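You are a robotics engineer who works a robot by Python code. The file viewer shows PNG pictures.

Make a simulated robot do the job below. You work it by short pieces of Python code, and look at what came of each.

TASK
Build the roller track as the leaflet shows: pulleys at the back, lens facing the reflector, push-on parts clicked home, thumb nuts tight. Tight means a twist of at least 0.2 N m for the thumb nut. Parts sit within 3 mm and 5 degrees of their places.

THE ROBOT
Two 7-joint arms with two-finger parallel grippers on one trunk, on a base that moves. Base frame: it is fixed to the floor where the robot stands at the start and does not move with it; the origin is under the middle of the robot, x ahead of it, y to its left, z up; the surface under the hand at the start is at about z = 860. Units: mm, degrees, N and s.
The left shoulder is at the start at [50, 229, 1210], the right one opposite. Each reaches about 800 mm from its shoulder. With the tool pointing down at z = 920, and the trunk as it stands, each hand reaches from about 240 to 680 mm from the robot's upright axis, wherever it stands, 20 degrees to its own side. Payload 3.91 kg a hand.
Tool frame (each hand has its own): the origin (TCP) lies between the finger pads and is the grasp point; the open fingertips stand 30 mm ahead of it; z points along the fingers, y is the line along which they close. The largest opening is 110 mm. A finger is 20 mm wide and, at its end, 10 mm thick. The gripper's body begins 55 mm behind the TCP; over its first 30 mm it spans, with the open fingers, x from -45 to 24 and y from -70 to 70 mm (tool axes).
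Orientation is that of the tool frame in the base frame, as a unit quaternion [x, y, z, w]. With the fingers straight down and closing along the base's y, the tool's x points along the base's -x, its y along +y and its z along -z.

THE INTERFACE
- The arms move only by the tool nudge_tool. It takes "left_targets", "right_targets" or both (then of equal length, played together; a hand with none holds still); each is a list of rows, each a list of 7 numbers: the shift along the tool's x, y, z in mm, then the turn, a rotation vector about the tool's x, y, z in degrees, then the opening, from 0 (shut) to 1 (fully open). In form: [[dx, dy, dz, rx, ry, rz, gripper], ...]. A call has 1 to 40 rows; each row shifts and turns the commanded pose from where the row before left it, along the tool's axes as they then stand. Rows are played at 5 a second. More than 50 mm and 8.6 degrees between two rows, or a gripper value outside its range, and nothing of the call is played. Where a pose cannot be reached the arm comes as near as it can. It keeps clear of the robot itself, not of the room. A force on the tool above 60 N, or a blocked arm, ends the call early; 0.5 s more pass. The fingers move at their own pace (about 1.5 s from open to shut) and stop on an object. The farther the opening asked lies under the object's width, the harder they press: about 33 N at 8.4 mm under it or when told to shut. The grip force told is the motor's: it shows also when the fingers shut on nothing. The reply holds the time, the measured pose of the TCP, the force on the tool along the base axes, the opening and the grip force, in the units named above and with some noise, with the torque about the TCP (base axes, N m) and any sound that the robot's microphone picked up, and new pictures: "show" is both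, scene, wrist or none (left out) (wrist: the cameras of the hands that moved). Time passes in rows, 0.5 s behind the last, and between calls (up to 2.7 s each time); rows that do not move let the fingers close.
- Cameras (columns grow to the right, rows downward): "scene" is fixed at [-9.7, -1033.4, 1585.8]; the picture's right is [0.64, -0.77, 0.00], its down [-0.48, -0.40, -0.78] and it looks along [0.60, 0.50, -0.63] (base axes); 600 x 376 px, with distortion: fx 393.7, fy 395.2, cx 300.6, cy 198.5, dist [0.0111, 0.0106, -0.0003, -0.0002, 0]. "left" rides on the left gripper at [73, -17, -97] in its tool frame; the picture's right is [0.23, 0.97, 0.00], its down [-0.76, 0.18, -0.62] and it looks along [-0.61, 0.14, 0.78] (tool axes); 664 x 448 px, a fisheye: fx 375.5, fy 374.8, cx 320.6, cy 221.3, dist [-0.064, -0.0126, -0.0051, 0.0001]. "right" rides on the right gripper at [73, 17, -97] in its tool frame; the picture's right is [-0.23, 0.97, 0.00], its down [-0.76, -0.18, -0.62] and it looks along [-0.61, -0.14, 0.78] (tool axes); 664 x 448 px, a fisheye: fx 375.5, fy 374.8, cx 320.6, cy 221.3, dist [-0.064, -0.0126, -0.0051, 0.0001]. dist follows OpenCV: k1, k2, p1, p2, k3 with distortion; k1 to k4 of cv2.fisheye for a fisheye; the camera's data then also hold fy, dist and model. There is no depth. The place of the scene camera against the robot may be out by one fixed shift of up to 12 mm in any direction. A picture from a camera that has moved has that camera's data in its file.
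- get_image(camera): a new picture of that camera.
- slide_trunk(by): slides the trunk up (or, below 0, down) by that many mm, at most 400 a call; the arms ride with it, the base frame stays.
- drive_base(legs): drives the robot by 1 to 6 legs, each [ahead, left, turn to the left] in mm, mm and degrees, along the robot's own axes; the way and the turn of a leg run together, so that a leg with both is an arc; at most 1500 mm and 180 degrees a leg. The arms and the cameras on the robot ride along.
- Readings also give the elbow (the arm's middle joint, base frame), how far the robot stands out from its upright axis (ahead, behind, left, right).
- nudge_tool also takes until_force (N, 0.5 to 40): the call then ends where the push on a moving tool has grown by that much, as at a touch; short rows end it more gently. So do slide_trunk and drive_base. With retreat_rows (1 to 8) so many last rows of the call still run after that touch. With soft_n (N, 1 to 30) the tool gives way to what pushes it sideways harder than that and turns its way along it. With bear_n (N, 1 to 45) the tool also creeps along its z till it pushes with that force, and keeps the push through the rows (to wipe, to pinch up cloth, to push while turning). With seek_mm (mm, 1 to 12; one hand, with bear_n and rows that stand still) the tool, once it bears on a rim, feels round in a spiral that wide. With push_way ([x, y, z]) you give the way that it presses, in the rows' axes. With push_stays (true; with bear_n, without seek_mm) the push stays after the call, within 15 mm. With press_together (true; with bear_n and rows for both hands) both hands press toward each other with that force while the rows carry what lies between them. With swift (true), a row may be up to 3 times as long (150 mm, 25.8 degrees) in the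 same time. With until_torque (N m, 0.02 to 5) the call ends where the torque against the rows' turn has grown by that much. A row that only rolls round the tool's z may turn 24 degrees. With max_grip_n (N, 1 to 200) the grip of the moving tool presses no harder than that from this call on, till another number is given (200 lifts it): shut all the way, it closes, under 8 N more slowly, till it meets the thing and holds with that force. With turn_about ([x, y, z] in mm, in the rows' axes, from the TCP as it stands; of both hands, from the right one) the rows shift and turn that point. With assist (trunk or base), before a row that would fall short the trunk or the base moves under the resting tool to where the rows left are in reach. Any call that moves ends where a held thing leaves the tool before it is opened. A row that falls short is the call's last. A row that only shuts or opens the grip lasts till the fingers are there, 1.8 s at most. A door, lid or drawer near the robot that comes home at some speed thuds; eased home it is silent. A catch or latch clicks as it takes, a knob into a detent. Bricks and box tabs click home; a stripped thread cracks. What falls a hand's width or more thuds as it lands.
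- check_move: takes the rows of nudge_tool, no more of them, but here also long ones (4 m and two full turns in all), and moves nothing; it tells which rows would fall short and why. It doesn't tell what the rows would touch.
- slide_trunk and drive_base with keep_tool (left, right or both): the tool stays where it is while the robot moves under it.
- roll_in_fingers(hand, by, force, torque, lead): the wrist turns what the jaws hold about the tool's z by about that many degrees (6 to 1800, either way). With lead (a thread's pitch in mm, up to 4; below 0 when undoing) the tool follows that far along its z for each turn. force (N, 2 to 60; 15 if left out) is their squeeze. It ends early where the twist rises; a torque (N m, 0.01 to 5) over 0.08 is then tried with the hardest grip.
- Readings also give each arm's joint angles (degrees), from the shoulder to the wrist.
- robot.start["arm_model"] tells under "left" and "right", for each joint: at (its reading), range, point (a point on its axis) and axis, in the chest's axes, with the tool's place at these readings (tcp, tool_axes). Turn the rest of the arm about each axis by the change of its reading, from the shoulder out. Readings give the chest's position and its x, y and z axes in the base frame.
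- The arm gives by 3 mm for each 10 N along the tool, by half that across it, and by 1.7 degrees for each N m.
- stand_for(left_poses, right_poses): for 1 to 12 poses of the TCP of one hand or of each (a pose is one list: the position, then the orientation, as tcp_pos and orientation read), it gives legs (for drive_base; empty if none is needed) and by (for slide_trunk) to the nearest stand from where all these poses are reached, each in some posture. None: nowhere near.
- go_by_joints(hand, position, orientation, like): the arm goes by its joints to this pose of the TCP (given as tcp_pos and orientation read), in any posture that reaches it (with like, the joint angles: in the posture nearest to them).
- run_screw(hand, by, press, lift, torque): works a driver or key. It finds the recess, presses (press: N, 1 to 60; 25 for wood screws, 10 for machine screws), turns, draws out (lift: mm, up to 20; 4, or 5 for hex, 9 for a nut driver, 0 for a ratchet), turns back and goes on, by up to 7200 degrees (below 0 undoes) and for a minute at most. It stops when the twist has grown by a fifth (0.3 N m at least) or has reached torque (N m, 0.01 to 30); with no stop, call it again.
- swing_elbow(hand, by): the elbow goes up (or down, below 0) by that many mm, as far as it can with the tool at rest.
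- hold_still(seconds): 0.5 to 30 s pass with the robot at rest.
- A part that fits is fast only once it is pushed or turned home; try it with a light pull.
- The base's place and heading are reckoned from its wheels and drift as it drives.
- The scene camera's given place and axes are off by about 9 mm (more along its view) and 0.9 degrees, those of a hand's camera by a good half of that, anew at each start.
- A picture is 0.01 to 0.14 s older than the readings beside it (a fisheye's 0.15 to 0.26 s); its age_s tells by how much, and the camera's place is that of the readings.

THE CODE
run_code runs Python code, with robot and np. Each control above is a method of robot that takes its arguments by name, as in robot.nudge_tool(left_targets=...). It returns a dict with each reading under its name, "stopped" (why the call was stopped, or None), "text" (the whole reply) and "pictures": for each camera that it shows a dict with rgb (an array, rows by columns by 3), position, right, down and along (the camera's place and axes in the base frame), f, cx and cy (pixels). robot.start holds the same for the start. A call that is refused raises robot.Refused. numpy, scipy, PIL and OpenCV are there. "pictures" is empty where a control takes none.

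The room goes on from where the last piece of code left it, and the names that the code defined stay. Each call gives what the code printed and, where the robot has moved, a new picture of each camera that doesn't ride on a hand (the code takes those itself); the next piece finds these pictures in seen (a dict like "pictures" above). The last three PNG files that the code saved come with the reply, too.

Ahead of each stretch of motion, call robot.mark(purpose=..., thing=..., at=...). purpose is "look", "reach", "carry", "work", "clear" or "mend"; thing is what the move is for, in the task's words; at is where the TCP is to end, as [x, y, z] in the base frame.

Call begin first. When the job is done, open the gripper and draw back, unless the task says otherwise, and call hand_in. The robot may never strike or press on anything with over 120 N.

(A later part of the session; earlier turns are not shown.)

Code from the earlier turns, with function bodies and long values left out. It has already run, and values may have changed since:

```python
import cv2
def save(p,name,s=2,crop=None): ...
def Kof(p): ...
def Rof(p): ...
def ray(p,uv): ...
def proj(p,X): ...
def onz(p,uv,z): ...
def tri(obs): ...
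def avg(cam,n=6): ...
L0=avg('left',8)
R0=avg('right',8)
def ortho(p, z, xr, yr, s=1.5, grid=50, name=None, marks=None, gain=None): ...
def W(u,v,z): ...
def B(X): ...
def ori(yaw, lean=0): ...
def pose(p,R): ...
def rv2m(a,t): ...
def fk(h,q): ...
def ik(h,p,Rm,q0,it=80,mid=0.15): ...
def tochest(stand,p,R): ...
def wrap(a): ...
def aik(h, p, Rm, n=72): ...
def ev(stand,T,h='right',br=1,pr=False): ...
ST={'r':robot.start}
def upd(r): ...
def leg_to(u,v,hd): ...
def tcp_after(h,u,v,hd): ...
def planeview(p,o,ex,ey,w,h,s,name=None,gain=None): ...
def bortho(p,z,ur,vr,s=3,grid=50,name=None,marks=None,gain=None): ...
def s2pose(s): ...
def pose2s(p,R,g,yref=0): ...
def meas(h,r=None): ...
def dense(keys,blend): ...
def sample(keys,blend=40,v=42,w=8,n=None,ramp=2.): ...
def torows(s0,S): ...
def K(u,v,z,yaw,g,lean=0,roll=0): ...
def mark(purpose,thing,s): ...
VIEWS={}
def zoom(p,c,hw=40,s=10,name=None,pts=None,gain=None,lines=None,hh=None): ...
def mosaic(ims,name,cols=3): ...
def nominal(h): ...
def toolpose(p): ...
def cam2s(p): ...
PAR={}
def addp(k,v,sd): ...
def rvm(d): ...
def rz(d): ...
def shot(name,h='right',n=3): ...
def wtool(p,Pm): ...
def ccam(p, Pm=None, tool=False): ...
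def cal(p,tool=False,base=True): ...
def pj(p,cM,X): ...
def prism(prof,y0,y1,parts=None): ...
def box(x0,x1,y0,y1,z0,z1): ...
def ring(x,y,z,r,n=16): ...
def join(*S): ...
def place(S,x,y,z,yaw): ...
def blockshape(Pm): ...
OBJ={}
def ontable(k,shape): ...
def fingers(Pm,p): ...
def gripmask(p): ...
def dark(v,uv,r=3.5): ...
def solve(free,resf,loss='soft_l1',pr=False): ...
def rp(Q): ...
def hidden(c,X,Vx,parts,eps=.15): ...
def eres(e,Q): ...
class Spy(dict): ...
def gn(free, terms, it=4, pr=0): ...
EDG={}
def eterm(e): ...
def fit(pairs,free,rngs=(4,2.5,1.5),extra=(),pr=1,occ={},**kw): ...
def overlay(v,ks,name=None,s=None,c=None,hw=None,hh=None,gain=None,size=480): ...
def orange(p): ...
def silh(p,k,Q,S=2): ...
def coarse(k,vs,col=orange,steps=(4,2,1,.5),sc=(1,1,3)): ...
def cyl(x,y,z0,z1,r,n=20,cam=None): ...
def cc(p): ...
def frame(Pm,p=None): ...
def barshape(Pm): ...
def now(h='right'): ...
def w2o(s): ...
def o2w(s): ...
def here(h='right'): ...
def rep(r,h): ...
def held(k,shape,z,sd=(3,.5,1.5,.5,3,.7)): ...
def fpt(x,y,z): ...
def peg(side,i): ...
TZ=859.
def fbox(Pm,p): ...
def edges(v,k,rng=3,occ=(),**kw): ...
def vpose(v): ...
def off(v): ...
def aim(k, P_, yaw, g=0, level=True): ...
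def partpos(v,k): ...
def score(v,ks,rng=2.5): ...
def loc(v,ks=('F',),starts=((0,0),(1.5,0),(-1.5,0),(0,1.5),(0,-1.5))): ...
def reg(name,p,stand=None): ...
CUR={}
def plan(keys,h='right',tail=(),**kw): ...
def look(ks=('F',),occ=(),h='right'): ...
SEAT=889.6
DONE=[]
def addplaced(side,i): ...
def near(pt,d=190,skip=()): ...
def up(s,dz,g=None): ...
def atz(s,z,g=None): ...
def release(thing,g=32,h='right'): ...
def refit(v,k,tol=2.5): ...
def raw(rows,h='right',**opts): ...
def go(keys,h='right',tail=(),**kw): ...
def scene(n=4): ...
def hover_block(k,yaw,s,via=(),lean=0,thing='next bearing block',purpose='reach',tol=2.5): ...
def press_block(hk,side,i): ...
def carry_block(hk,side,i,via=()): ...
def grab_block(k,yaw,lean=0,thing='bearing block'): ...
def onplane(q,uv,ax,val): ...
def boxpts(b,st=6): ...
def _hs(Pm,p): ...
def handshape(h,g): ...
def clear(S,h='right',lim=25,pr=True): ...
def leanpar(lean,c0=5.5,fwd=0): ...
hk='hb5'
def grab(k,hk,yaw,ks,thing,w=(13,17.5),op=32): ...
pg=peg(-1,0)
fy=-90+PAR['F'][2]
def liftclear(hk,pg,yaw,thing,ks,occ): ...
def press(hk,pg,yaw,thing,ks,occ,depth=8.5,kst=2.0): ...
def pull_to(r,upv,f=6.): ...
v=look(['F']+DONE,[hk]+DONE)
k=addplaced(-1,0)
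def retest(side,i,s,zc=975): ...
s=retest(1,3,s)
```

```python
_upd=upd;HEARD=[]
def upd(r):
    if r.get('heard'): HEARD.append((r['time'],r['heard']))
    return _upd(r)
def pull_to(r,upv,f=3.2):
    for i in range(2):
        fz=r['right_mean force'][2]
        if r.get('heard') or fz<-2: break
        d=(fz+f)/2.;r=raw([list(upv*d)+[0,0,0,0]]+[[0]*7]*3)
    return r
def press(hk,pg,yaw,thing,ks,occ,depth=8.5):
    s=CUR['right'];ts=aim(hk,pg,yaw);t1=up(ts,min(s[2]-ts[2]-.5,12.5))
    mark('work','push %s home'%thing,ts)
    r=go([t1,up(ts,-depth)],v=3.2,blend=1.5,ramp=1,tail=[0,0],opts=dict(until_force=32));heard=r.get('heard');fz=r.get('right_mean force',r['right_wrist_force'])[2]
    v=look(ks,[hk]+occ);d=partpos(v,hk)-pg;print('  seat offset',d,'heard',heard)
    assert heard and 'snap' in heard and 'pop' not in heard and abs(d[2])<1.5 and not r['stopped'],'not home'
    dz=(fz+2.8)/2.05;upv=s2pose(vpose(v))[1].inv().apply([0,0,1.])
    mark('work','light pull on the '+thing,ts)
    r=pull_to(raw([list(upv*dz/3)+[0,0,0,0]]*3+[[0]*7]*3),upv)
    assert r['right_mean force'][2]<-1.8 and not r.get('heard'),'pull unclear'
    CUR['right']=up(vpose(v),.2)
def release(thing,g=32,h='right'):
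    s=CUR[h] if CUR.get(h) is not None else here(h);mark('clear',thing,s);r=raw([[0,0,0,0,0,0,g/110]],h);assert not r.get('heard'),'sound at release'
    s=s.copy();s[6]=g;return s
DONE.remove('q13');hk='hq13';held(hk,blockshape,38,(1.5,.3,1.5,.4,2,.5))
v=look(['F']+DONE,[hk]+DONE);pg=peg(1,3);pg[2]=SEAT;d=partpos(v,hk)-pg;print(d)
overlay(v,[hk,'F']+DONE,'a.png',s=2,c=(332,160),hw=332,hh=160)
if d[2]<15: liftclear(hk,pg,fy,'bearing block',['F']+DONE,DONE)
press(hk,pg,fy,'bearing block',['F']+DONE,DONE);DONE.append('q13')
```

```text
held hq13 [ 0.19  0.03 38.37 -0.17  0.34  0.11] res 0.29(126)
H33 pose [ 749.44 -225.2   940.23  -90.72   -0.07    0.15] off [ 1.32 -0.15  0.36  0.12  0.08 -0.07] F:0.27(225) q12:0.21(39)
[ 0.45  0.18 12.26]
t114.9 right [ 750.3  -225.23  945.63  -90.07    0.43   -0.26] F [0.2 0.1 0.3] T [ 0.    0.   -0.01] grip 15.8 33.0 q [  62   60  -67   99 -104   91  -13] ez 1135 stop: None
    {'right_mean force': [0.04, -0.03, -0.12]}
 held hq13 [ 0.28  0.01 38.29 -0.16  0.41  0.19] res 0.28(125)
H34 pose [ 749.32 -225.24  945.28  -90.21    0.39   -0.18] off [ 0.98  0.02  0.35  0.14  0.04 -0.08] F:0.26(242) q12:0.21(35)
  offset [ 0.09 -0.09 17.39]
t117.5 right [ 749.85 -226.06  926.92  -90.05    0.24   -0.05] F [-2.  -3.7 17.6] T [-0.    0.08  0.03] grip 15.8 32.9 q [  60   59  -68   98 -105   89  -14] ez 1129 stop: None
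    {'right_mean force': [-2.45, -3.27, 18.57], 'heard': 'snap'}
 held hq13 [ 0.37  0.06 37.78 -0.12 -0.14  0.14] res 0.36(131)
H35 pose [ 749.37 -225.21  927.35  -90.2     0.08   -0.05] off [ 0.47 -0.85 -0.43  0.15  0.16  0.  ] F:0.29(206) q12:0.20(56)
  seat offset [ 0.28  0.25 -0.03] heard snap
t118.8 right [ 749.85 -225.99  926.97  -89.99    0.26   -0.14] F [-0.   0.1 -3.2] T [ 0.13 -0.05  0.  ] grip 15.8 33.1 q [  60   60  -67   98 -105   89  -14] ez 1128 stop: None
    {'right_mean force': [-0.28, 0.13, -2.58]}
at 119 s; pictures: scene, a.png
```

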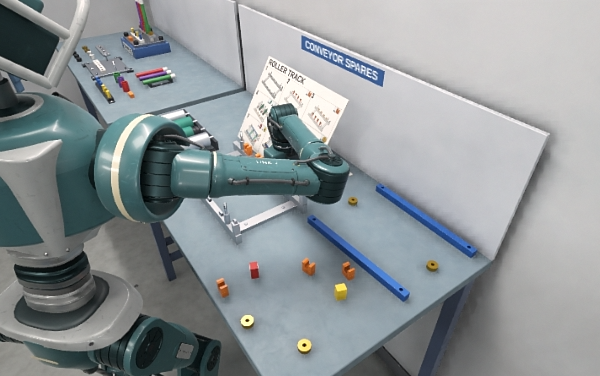

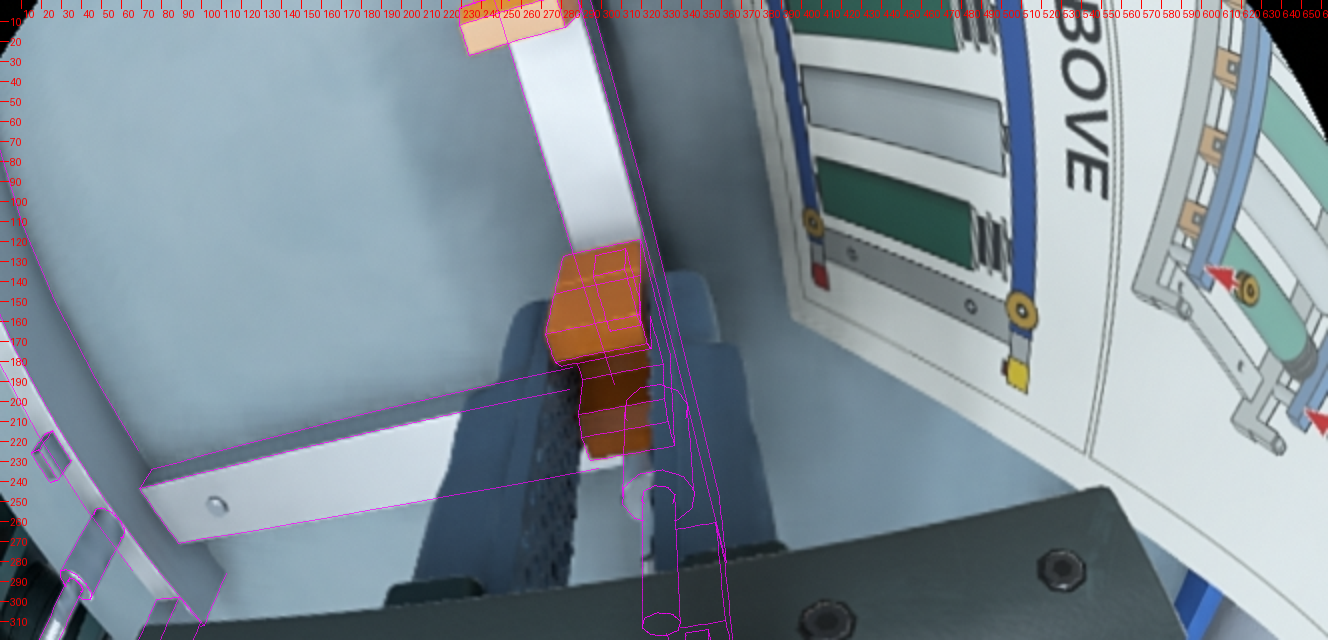

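```python
s=release('bearing block')
pg=peg(1,0);pg[2]=SEAT;g=K(pg[0],pg[1],SEAT+38,fy,32);mark('mend','back bearing block 1, which popped loose',g)
go([atz(s,975),atz(g,975),up(g,6)],tail=[32,32],blend=20)
DONE.remove('q10');v=look(['F']+DONE,DONE+['q10'])
addp('q10x',PAR['q10'],[1,1,3,2]);OBJ['q10x']=lambda Pm,p=None:place(blockshape(Pm),*Pm['q10x']);fit([(v,'q10x')],['q10x'],(4,2,1.5))
overlay(v,['q10x','F'],'a.png',s=3,c=(300,150),hw=150,hh=120)
assert np.linalg.norm((CUR['right']-g)[:2])<5 and abs(PAR['q10x'][2]-SEAT)<4
go([up(g,0,26)],v=8,tail=[26,0])
hk='hq10';held(hk,blockshape,g[2]-PAR['q10x'][2],(1.5,.3,1.5,.4,2,.5))
t1=aim(hk,pg+[0,0,17],fy);mark('mend','lift the bearing block clear and press it home again',t1)
r=go([t1],v=4,tail=[0,0],opts=dict(until_force=4))
v=look(['F']+DONE,[hk]+DONE);print(partpos(v,hk)-pg)
```

```text
t119.4 right [ 749.4  -227.75  928.56  -90.15    0.25   -0.14] F [ 0.  -0.8 -0.7] T [0.01 0.   0.01] grip 32.0 0.0 q [  60   60  -67   98 -105   89  -14] ez 1131 stop: None
    {'right_mean force': [0.21, 0.12, -1.27]}
t121.9 right [750.98  -1.2  934.54 -90.55   0.37   0.13] F [0.9 0.2 0.7] T [-0.01 -0.    0.  ] grip 32.0 0.1 q [  74   17  -72   52 -111   91  -16] ez 1129 stop: None
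    {'right_mean force': [-0.01, 0.28, -0.37]}
H36 pose [750.94   0.49 935.   -90.74   0.33   0.22] off [ 0.04 -1.69 -0.47  0.19  0.04 -0.09] F:0.27(288) q11:0.17(19) q00:0.25(82)
  q10x [750.67  -0.14 889.6  -90.39] +- [1. 1. 3. 2.]
  med res 
t123.3 right [751.    -0.46 926.48 -90.12   0.1   -0.18] F [-0.5 -0.2  0.7] T [0.   0.   0.02] grip 15.7 33.4 q [  73   17  -72   51 -111   90  -18] ez 1127 stop: None
    {'right_mean force': [0.25, 0.4, 0.02]}
t125.3 right [750.96  -0.77 943.75 -90.1    0.05  -0.28] F [ 0.2  0.6 -0.3] T [-0.01 -0.   -0.01] grip 15.6 33.5 q [  74   17  -72   52 -110   91  -17] ez 1132 stop: None
    {'right_mean force': [-0.11, 0.2, -0.22]}
 held hq10 [ 1.38  0.38 34.49 -0.03  1.2   0.07] res 0.48(149)
H37 pose [751.58  -0.38 943.51 -90.31  -0.08  -0.2 ] off [-0.62 -0.39  0.24  0.22  0.13 -0.08] F:0.26(291) q00:0.23(89)
[ 1.17  1.2  19.42]
at 125 s; pictures: scene, a.png
```

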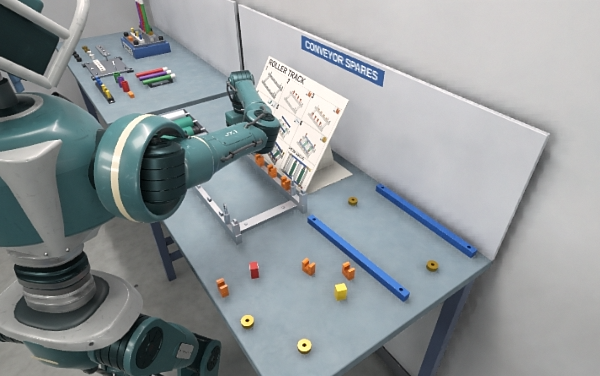

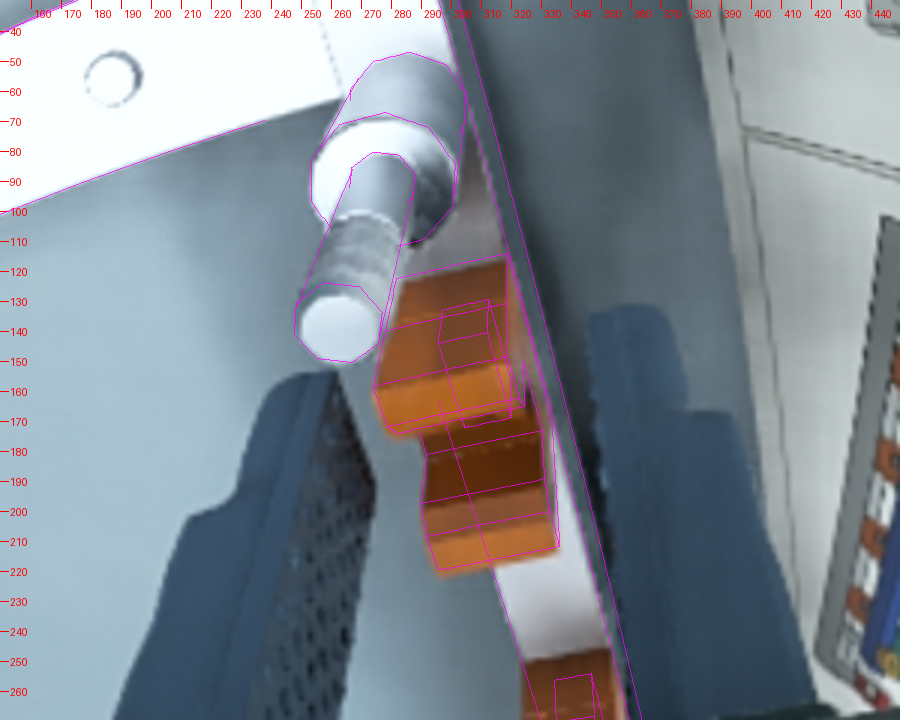

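```python
held(hk,blockshape,35.5,(1.5,.3,1.,.4,2,.5));fit([(v,hk)],[hk],(5,2.5,1.5));overlay(v,[hk],'a.png',s=4,c=(300,175),hw=70,hh=70)
assert np.median(np.abs(eres(EDG[v,hk],PAR)))<.5
press(hk,pg,fy,'bearing block',['F']+DONE,DONE,depth=9.5);DONE.append('q10')
s=release('bearing block')
hover_block('b2',-95,s,[K(740,-280,1015,-92,32)],thing='sixth bearing block')
```

```text
hq10 [-0.35  0.07 35.87 -0.08 -0.11 -0.06] +- [0.18 0.13 0.29 0.24 0.21 0.27]
  med res H37/hq10:0.32(128)
t127.9 right [749.84  -0.39 924.56 -90.17  -0.03  -0.  ] F [ 1.1  0.1 17. ] T [-0.16  0.04  0.07] grip 15.6 31.8 q [  73   16  -72   51 -111   89  -18] ez 1125 stop: None
    {'right_mean force': [1.12, -0.89, 17.52], 'heard': 'snap'}
 held hq10 [-0.47  0.05 36.04 -0.02 -0.12 -0.09] res 0.33(126)
H38 pose [750.76   0.03 925.34 -90.37  -0.31   0.02] off [-0.92 -0.42 -0.77  0.2   0.28 -0.02] F:0.32(264) q00:0.24(61)
  seat offset [ 0.15 -0.1  -0.3 ] heard snap
t129.2 right [749.86  -0.37 924.65 -90.13  -0.04  -0.01] F [1.4 2.9 0. ] T [-0.05 -0.05  0.01] grip 15.6 33.2 q [  73   17  -72   52 -111   89  -17] ez 1125 stop: None
    {'right_mean force': [2.81, 1.9, 0.15]}
t130.1 right [749.84  -0.37 924.65 -90.13  -0.04  -0.03] F [ 2.5  4.5 -3.5] T [ 0.02 -0.07  0.  ] grip 15.6 32.8 q [  73   17  -72   52 -111   89  -17] ez 1126 stop: None
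    {'right_mean force': [3.12, 1.92, -3.55]}
t131.1 right [749.59  -0.91 925.42 -90.12  -0.    -0.07] F [-0.2  0.6  0. ] T [ 0.01  0.   -0.02] grip 31.8 0.1 q [  73   17  -72   52 -110   89  -17] ez 1125 stop: None
    {'right_mean force': [0.61, 0.02, -0.18]}
t135.4 right [ 700.8  -563.26  955.83  -94.44    0.25   -0.07] F [-1.2 -0.2 -0.7] T [-0.    0.04  0.05] grip 31.8 0.0 q [ 58 119 -85 114 -86  63 -50] ez 1280 stop: None
    {'right_mean force': [-0.32, 0.35, -0.05]}
H39 pose [ 701.29 -565.09  954.33  -94.63    0.31   -0.05] off [-0.49  1.83  1.51  0.19 -0.07 -0.01] b1:0.20(155) r0:0.29(57) r1:0.13(16)
  b2 [ 699.85 -564.18  -95.03] d [-0.03  0.03 -0.14] res 0.26(134)
at 135 s; pictures: scene, a.png, b.png
```

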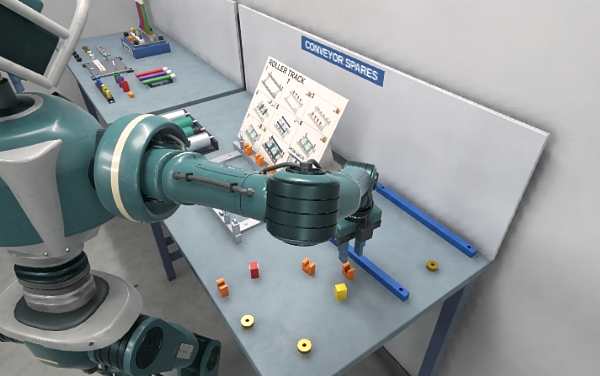

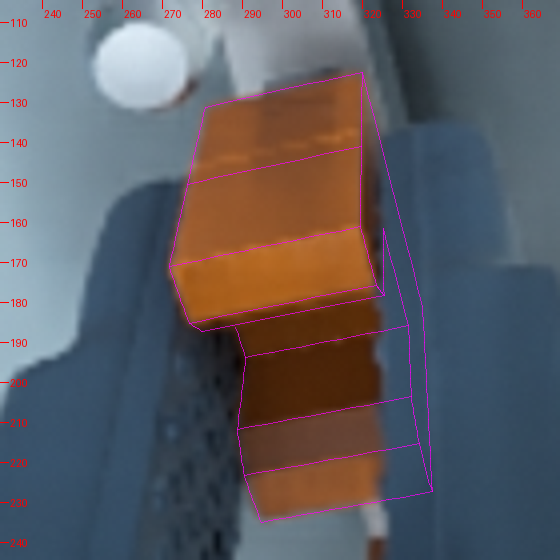

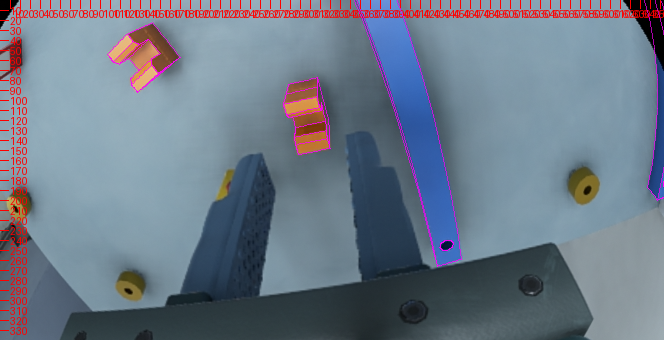

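```python
def avg(cam,n=3):
    ps=[robot.get_image(camera=cam)['pictures'][cam] for i in range(n+1)];last=cv2.GaussianBlur(ps[-1]['rgb'],(0,0),1.2).astype(float)
    ps=[q for q in ps if np.percentile(np.abs(cv2.GaussianBlur(q['rgb'],(0,0),1.2)-last),99.7)<9]
    p=dict(ps[-1]);p['rgb']=np.clip(np.mean([q['rgb'].astype(float) for q in ps],0)+.5,0,255).astype(np.uint8);return p
def seat(side,i): pg=peg(side,i);pg[2]=SEAT-(.5 if side<0 else 0);return pg
def press_block(hk,side,i):
    press(hk,seat(side,i),-90+PAR['F'][2],'bearing block',['F']+DONE,DONE);PAR[addplaced(side,i)][2]=seat(side,i)[2]
hk=grab_block('b2',-95,thing='sixth bearing block')
v=carry_block(hk,-1,1,[K(690,-480,1020,-93,0),K(660,-260,1020,-91,0)])
press_block(hk,-1,1)
```

```text
[ 699.85 -564.18  894.5   -95.03   -0.      0.     32.  ]
t136.9 right [ 698.83 -564.67  893.66  -95.06   -0.      0.11] F [ 0.5  0.6 -0.5] T [-0.   -0.03  0.01] grip 31.8 0.0 q [ 57 113 -94 111 -90  53 -47] ez 1262 stop: None
    {'right_mean force': [0.5, -0.11, -0.32]}
H40 pose [ 698.81 -562.96  894.16  -95.18   -0.1     0.1 ] off [ 0.02 -1.71 -0.5   0.12  0.09  0.01] b1:0.20(216) b2:0.27(205) r0:0.23(26)
  b2 [ 699.85 -564.16  -95.02] d [-0.    0.02  0.01] res 0.26(206)
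  in tool [-1.16  1.08 35.16]
t137.9 right [ 698.82 -564.68  893.57  -95.06    0.      0.11] F [0.  0.2 0.2] T [-0.01 -0.04  0.  ] grip 16.0 33.0 q [ 57 113 -94 111 -90  53 -47] ez 1262 stop: None
    {'right_mean force': [0.09, -0.03, -0.2]}
t142.2 right [541.88 -72.93 940.52 -90.27   0.04   0.11] F [0.  0.2 0.7] T [-0.   -0.03 -0.01] grip 15.4 33.1 q [  70   29  -82  108 -107   94   28] ez 1114 stop: None
    {'right_mean force': [-0.17, 0.01, -0.48]}
 held hb2 [-0.91 -0.05 35.15 -0.09  0.5  -0.23] res 0.24(129)
H41 pose [541.63 -71.03 940.16 -90.53   0.14   0.07] off [ 0.25 -1.9   0.36  0.25 -0.1   0.04] F:0.33(35) q11:0.17(41) q12:0.15(33) q00:0.14(61)
  offset [-0.55  1.68 15.41]
t144.6 right [541.77 -73.95 923.72 -90.23   0.16  -0.04] F [ 0.7  0.1 16.1] T [ 0.02 -0.    0.  ] grip 15.4 32.8 q [  68   30  -82  108 -109   92   27] ez 1109 stop: None
    {'right_mean force': [-0.05, 1.2, 15.28], 'heard': 'snap'}
 held hb2 [-0.86 -0.06 35.17 -0.11  0.7  -0.2 ] res 0.20(126)
H42 pose [542.19 -72.68 924.2  -90.41   0.21  -0.08] off [-0.41 -1.27 -0.48  0.18 -0.04  0.03] F:0.30(28) q11:0.24(16) q12:0.16(16) q00:0.17(74)
  seat offset [-0.08  0.04 -0.06] heard snap
t145.9 right [541.87 -73.95 923.74 -90.18   0.24  -0.13] F [-0.6  4.2 -4.6] T [ 0.19 -0.06  0.05] grip 15.4 32.8 q [  68   30  -82  108 -109   92   27] ez 1109 stop: None
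    {'right_mean force': [0.87, 4.52, -4.7]}
at 146 s; pictures: scene, a.png
```

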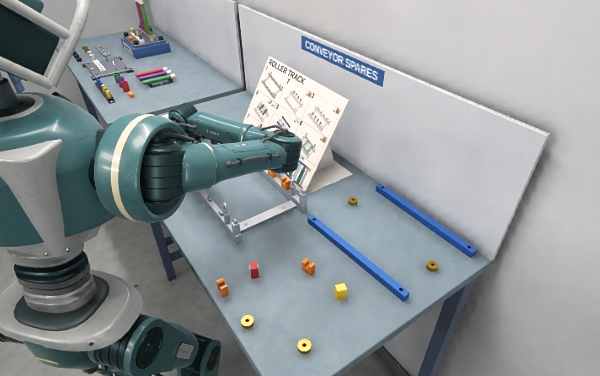

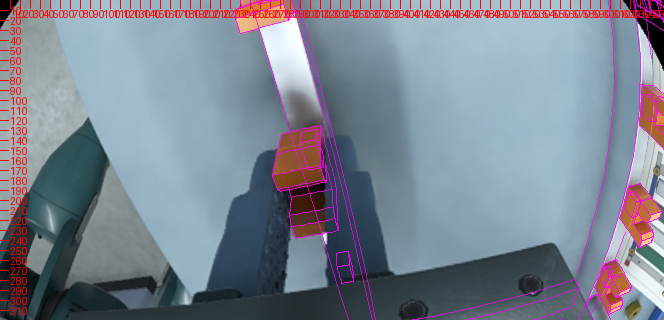

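```python
def release(thing,g=32,h='right'):
    s=CUR[h] if CUR.get(h) is not None else here(h);mark('clear',thing,s)
    fz=ST['r'].get(h+'_mean force',[0,0,0])[2];rows=[]
    if h=='right' and fz<-2.5 and 'bar' not in thing and 'roller' not in thing: rows=[list(s2pose(s)[1].inv().apply([0,0,fz/2.]))+[0,0,0,0]]
    r=raw(rows+[[0,0,0,0,0,0,g/110]],h);assert not r.get('heard'),'sound at release'
    s=s.copy();s[6]=g;CUR[h]=s;return s
s=release('bearing block')
b=PAR['b1'];g=K(b[0],b[1],TZ+35.5,b[2],32);mark('reach','seventh bearing block',g)
ks=[atz(s,985),K(650,-230,985,-85,32),K(655,-380,985,-80,32),atz(g,975),up(g,50)];clear(sample([s]+ks,blend=35))
go(ks,tail=[32,32],blend=35);v=look(near(g)+['F']);refit(v,'b1')
hk=grab_block('b1',-76,thing='seventh bearing block')
pg=seat(-1,2);t1=aim(hk,pg+[0,0,18],fy);s=CUR['right'];mark('carry','bearing block to front rail, peg 3',t1)
ks=[atz(s,965,0),K(655,-380,980,-82,0),K(635,-240,980,-87,0),atz(t1,980),t1];clear(sample([s]+ks,blend=30))
r=go(ks,tail=[0,0],blend=30);assert r['right_grip_width']>13
v=look(['F']+DONE,[hk]+DONE);print(partpos(v,hk)-pg);overlay(v,[hk,'F']+DONE,'a.png',s=2,c=(332,160),hw=332,hh=160);
```

```text
t146.8 right [543.06 -74.48 924.42 -90.21   0.31  -0.08] F [ 0.2  1.4 -0.9] T [-0.01  0.01 -0.02] grip 31.7 0.0 q [  68   30  -82  108 -109   92   27] ez 1108 stop: None
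{}
t150.2 right [ 631.97 -501.99  947.16  -75.74    0.33   -0.14] F [0.5 0.2 0.3] T [-0.01  0.06 -0.01] grip 31.7 0.0 q [ 63 120 -90 133 -97  63 -50] ez 1273 stop: None
    {'right_mean force': [0.13, -0.26, -0.16]}
H43 pose [ 631.25 -501.46  946.13  -75.94    0.17   -0.23] off [ 0.72 -0.52  1.04  0.2   0.16  0.09] b1:0.24(149) r0:0.10(45)
  b1 [ 631.57 -499.77  -76.46] d [-0.03 -0.01 -0.13] res 0.22(147)
[ 631.57 -499.77  894.5   -76.46   -0.      0.     32.  ]
t151.7 right [ 633.94 -499.41  893.15  -76.74   -0.02    0.11] F [-0.3 -0.2 -0.4] T [ 0.02 -0.05  0.01] grip 31.7 0.0 q [  59  114  -98  129 -105   54  -44] ez 1262 stop: None
    {'right_mean force': [0.51, 0.25, 0.12]}
H44 pose [ 633.22 -499.18  894.09  -76.69   -0.07    0.11] off [ 0.71 -0.22 -0.94 -0.04  0.06 -0.01] b1:0.31(186) r0:0.09(32)
  b1 [ 631.56 -499.77  -76.79] d [-0.01  0.   -0.33] res 0.30(188)
  in tool [-0.23 -1.83 35.09]
t152.5 right [ 633.92 -499.41  893.05  -76.74   -0.02    0.09] F [-0.1 -0.   0. ] T [-0.01 -0.    0.03] grip 15.7 33.1 q [  59  114  -98  129 -105   54  -44] ez 1262 stop: None
    {'right_mean force': [-0.05, -0.09, 0.14]}
{('fing', 'table'): 15.1}
t155.8 right [ 541.9  -149.1   940.17  -90.35   -0.14    0.18] F [-0.5  0.6 -0.5] T [-0.01  0.02  0.01] grip 15.7 32.8 q [  68   43  -82  124 -108   93   30] ez 1117 stop: None
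    {'right_mean force': [0.05, -0.1, -0.35]}
 held hb1 [-0.14 -0.03 35.11 -0.06  0.6   0.01] res 0.24(130)
H45 pose [ 541.59 -147.7   940.56  -90.57   -0.15    0.18] off [ 0.31 -1.4  -0.39  0.21  0.01 -0.  ] F:0.20(64) q12:0.19(42) q13:0.17(33) q01:0.10(48)
[ 0.02  0.96 16.35]
at 156 s; pictures: scene, a.png
```

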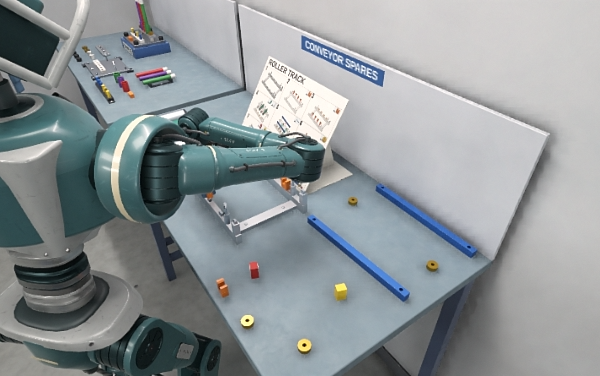

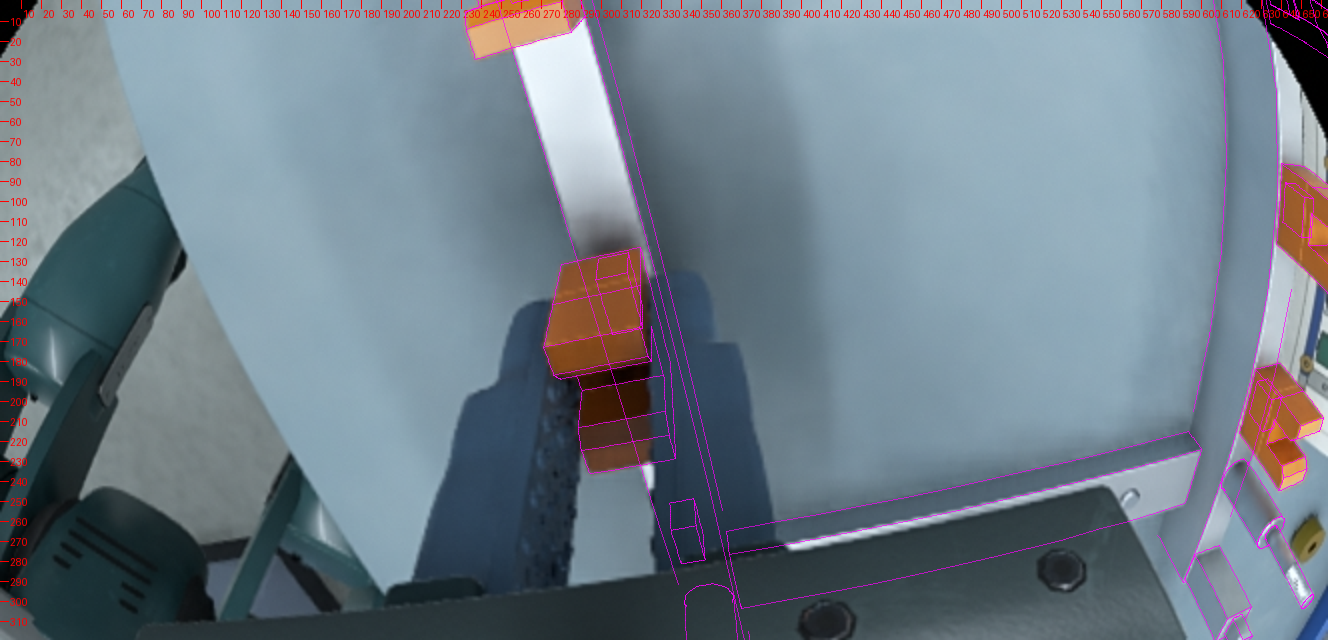

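```python
press_block(hk,-1,2)
s=release('bearing block')
bortho(cal('L0'),900,(470,760),(90,460),3,name='a.png',grid=25)
bortho(cal('L1'),900,(470,760),(90,460),3,name='b.png',grid=25)
mosaic([zoom(R0,(600,190),64,5),zoom(L0,(390,160),80,4,gain=(0,200))],'c.png')
```

```text
t158.2 right [ 540.7  -149.96  924.4   -90.43    0.24    0.04] F [ 0.9 -1.6 19.9] T [0.25 0.08 0.02] grip 15.7 32.9 q [  66   43  -83  122 -110   92   29] ez 1113 stop: None
    {'right_mean force': [-0.06, -1.26, 19.09], 'heard': 'snap'}
 held hb1 [-0.12  0.02 35.04 -0.2   0.69  0.08] res 0.23(126)
H46 pose [ 541.68 -148.31  924.4   -90.59    0.26    0.03] off [-0.97 -1.65  0.    0.16 -0.01  0.01] F:0.36(26) q12:0.20(17) q13:0.16(16) q01:0.11(68)
  seat offset [0.07 0.12 0.26] heard snap
t159.5 right [ 540.73 -149.95  924.43  -90.42    0.33   -0.04] F [ 0.8  3.6 -8.2] T [ 0.35 -0.06  0.01] grip 15.7 32.6 q [  66   43  -83  123 -110   92   30] ez 1113 stop: None
    {'right_mean force': [1.96, 2.48, -7.62]}
t160.2 right [ 541.77 -151.98  923.69  -90.33    0.76   -0.36] F [ 0.1 -0.2 -0.7] T [-0.01  0.02  0.01] grip 31.8 0.1 q [  66   43  -83  122 -109   92   29] ez 1112 stop: None
at 160 s; pictures: scene, a.png, b.png, c.png
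```

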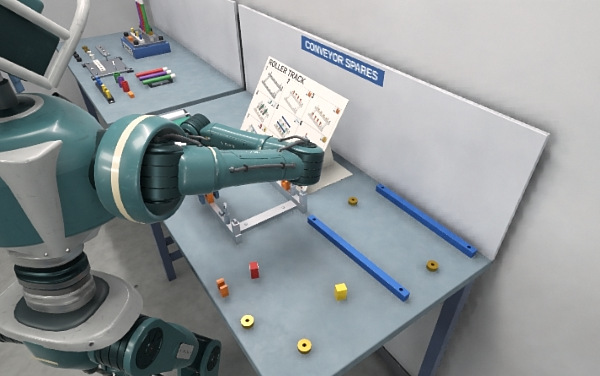

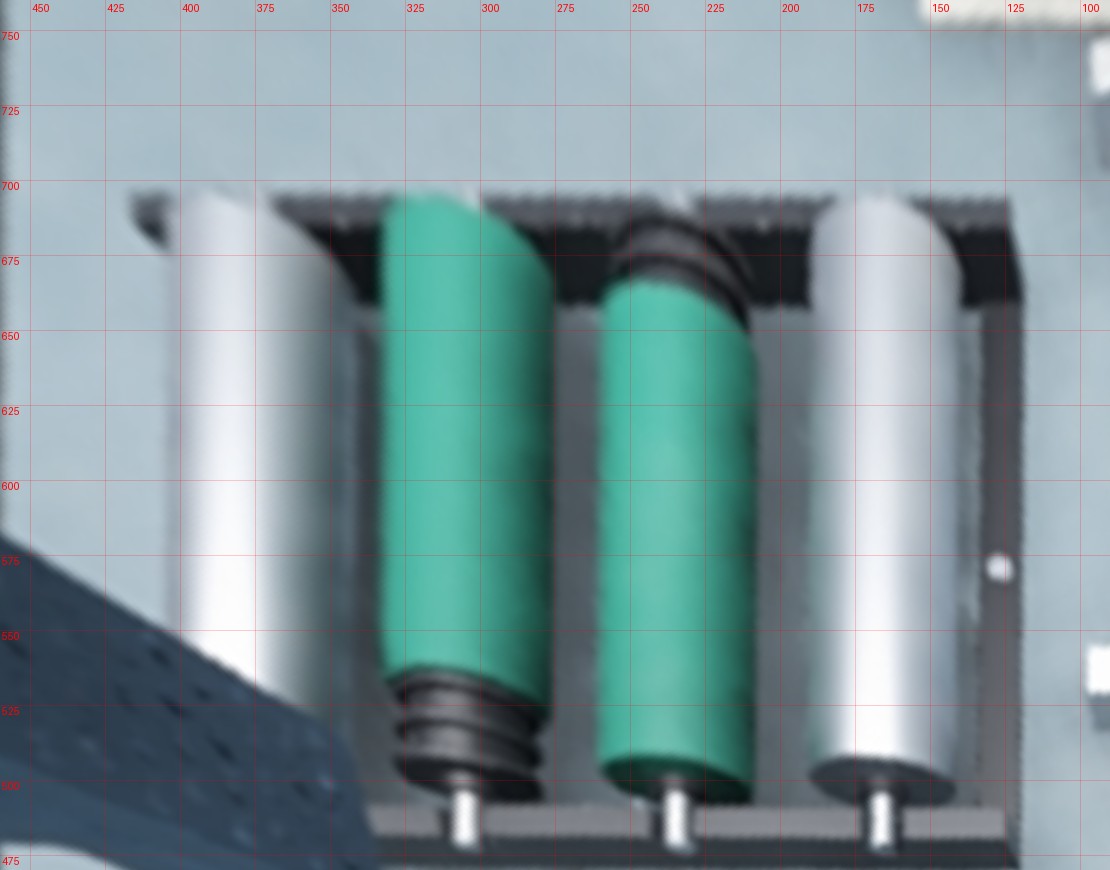

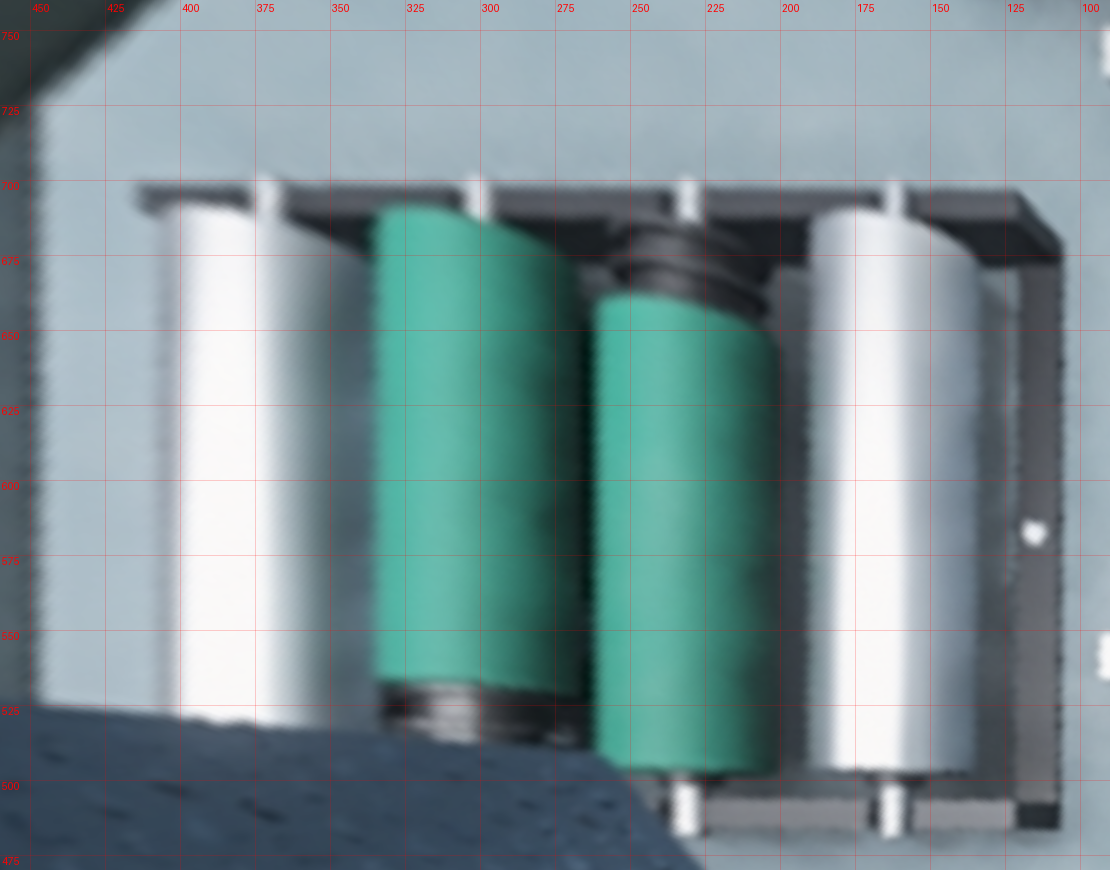

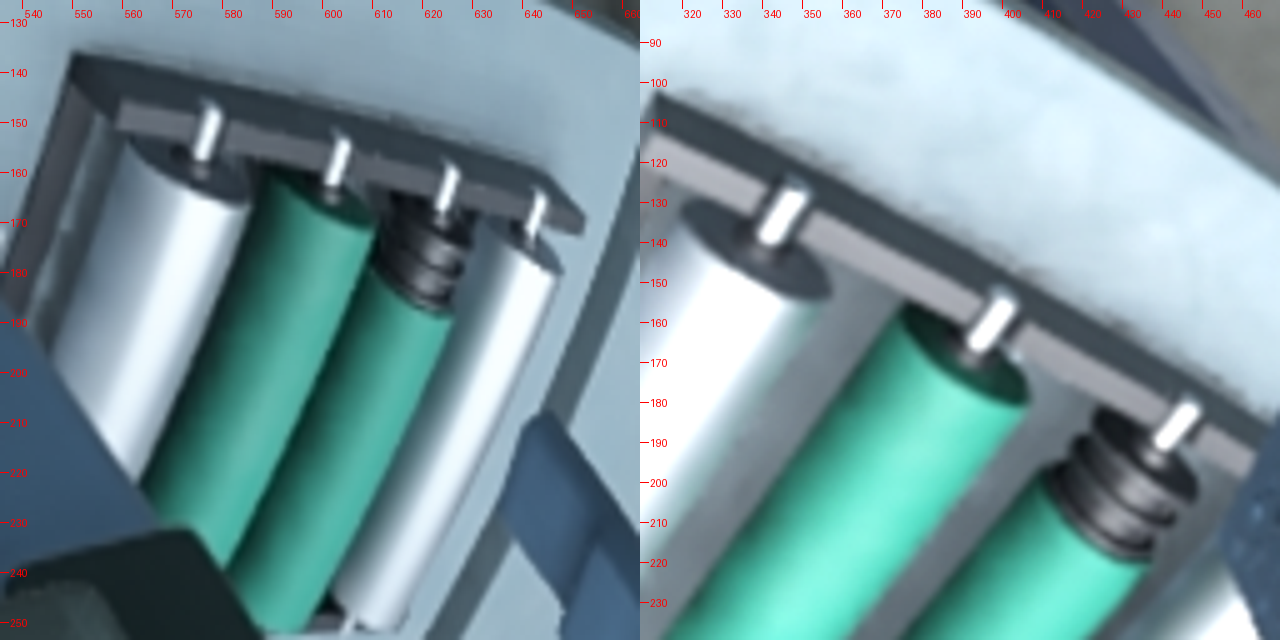

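```python
XZ=np.array([[0,0,1.],[0,1,0],[-1,0,0]]) # local z -> x
addp('odim',[25,92,4,110,62,22,7,95],[1,3,.5,3,3,2,1.5,2]) # R, half body, axle r, half axle, green end, pulley r, hub r, hub end
def rollershape(Pm,pul,cam):
    R_,L,r,La,ge,rp_,rh,Lh=Pm['odim'];c=None if cam is None else XZ.T@cam
    lo,hi=(-L if pul>=0 else -ge),(L if pul<=0 else ge)
    S=[cyl(0,0,lo,hi,R_,28,c),cyl(0,0,-La,-Lh,r,10,c),cyl(0,0,Lh,La,r,10,c),cyl(0,0,-Lh,-L,rh,12,c),cyl(0,0,L,Lh,rh,12,c)]
    if pul: v,e,q=cyl(0,0,pul*ge,pul*L,rp_,20);S.append((v,e[20:],q))
    v,e,q=join(*S);return v@XZ.T,e,q
PUL=[0,1,-1,0]
def worldroller(k,pul):
    def f(Pm,p=None):
        x=Pm[k];cam=None if p is None else rz(-x[3])@(cc(p)-x[:3]);return place(rollershape(Pm,pul,cam),*x)
    OBJ[k]=f
for i in range(4): addp('o%d'%i,[592,166+70*i,896,0],[5,5,4,1.5]);worldroller('o%d'%i,PUL[i])
addp('K',[592,271,0],[5,5,1]);addp('Kd',[103,10,146,38,14,8],[3,2,3,3,3,3])
def rack(Pm,p=None):
    D,w,L,h,cw,ch=Pm['Kd'];return place(join(box(-D-w/2,-D+w/2,-L,L,0,h),box(D-w/2,D+w/2,-L,L,0,h),box(-D+w/2,D-w/2,-L,-L+cw,0,ch)),*Pm['K'][:2],Pm['tz'][0],Pm['K'][2])
OBJ['K']=rack;RK=['o0','o1','o2','o3','K']
for vv in ('L0','L1','R0','R1'): VIEWS[vv]['occ']=RK
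rp_pairs=[(vv,k) for vv in ('L0','L1','R0','R1') for k in RK]
same=[((lambda Q:np.diff([Q['o%d'%i][2] for i in range(4)])/.1),1.)]
fit(rp_pairs,RK+['Kd','odim'],(3,2,1.5,1.5),same)
overlay('L0',RK,'a.png',s=5,c=(355,205),hw=125,hh=110);overlay('L1',RK,'b.png',s=5,c=(380,218),hw=125,hh=110)
TL=[('o%d'%i,W(592,166+70*i,915),y) for i,y in ((0,180),(2,180),(3,180))]+[('o3h',W(592,376,1020),180),('o0h',W(592,166,1020),180),('f0',W(646,0,930),180),('f1',W(646,-75,930),180),('f2',W(646,-150,930),180),('f3',W(646,-225,930),180),('f3f',W(646,-225,930),0),('f1f',W(646,-75,930),0)]
TR=[('b0',W(437,-436,895),-94),('b0h',W(437,-436,1000),-94),('F3',W(541,-224,925),-90),('F3h',W(541,-224,1020),-90)]
for st in [(170,-70,-10,0),(180,-70,-15,0),(180,-50,0,0),(190,-90,-20,0)]: ev(st,TL,'left');ev(st,TR)
ev((180,-70,-15,0),TL,'left',pr=True)
```

```text
o0 [595.46 168.18 889.14  -0.4 ] +- [0.24 0.17 0.24 0.11]
  o1 [595.33 238.17 889.21  -0.38] +- [0.27 0.19 0.24 0.14]
  o2 [596.07 309.94 889.26  -0.24] +- [0.32 0.24 0.25 0.16]
  o3 [596.96 381.32 889.29  -0.36] +- [0.69 0.36 0.27 0.29]
  K [593.37 274.84  -0.31] +- [0.15 0.47 0.04]
  Kd [104.04   9.95 149.49  33.07  16.49   0.95] +- [0.11 0.16 0.46 0.29 0.17 0.26]
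  odim [ 24.37  92.77   4.14 110.    64.86  22.02   8.5   97.7 ] +- [0.06 0.19 0.34 3.   0.35 0.58 0.36 0.36]
  med res L0/o0:0.48(87) L0/o1:0.23(100) L0/o2:0.21(90) L0/o3:0.24(48) L0/K:0.19(227) L1/o0:0.34(94) L1/o1:0.26(71) L1/o2:0.12(67) L1/o3:0.24(32) L1/K:0.19(190) R0/o0:0.23(39) R0/o1:0.36(33) R0/o2:0.28(23) R0/o3:1.24(14) R0/K:0.26(126) R1/o0:0.17(57) R1/o1:0.13(26) R1/o2:0.15(13) R1/o3:0.09(1) R1/K:0.23(148)
(170, -70, -10, 0)  o0:26 o2:34 o3:42 o3h:39 o0h:22 f0:40 f1:40 f2:34 f3:19 f3f:19 f1f:40
(170, -70, -10, 0)  b0:18 b0h:13 F3:33 F3h:31
(180, -70, -15, 0)  o0:20 o2:29 o3:38 o3h:34 o0h:16 f0:36 f1:38 f2:40 f3:28 f3f:28 f1f:38
(180, -70, -15, 0)  b0:20 b0h:15 F3:36 F3h:33
(180, -50, 0, 0)  o0:32 o2:37 o3:40 o3h:31 o0h:29 f0:39 f1:30 f2:16 f3:0 f3f:0 f1f:30
(180, -50, 0, 0)  b0:12 b0h:6 F3:21 F3h:18
(190, -90, -20, 0)  o0:15 o2:27 o3:34 o3h:28 o0h:11 f0:28 f1:35 f2:40 f3:38 f3f:38 f1f:35
(190, -90, -20, 0)  b0:20 b0h:15 F3:38 F3h:36
o0 [  98.   78. -121.  124. -102.   70.   63.] [133. 528.   1.]
o2 [-14. 114. -27. 115. -81.  43.  33.] [ 96. 515. 111.]
o3 [ 15. 107. -51. 106. -81.  52.  18.] [ 42. 530.  76.]
o3h [ 44. 111. -57. 109. -79.  75.  16.] [ -8. 525.  76.]
o0h [ 120.   81. -122.  128.  -88.   85.   60.] [112. 533.  23.]
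f0 [  92.   45. -109.  107.  -94.   72.   78.] [284. 433.   2.]
f1 [  91.   31. -108.   99.  -92.   73.   83.] [325. 373.   0.]
f2 [  90.   18. -107.   87.  -89.   73.   84.] [351. 305.  -4.]
f3 [  77.    5.  -88.   72. -102.   87.   81.] [353. 237. -68.]
f3f [  77.    5.  -88.   72. -102.   87.  -99.] [353. 237. -68.]
f1f [  91.   31. -108.   99.  -92.   73.  -97.] [325. 373.   0.]
(180, -70, -15, 0)  o0:20 o2:29 o3:38 o3h:34 o0h:16 f0:36 f1:38 f2:40 f3:28 f3f:28 f1f:38
at 160 s; pictures: a.png, b.png
```

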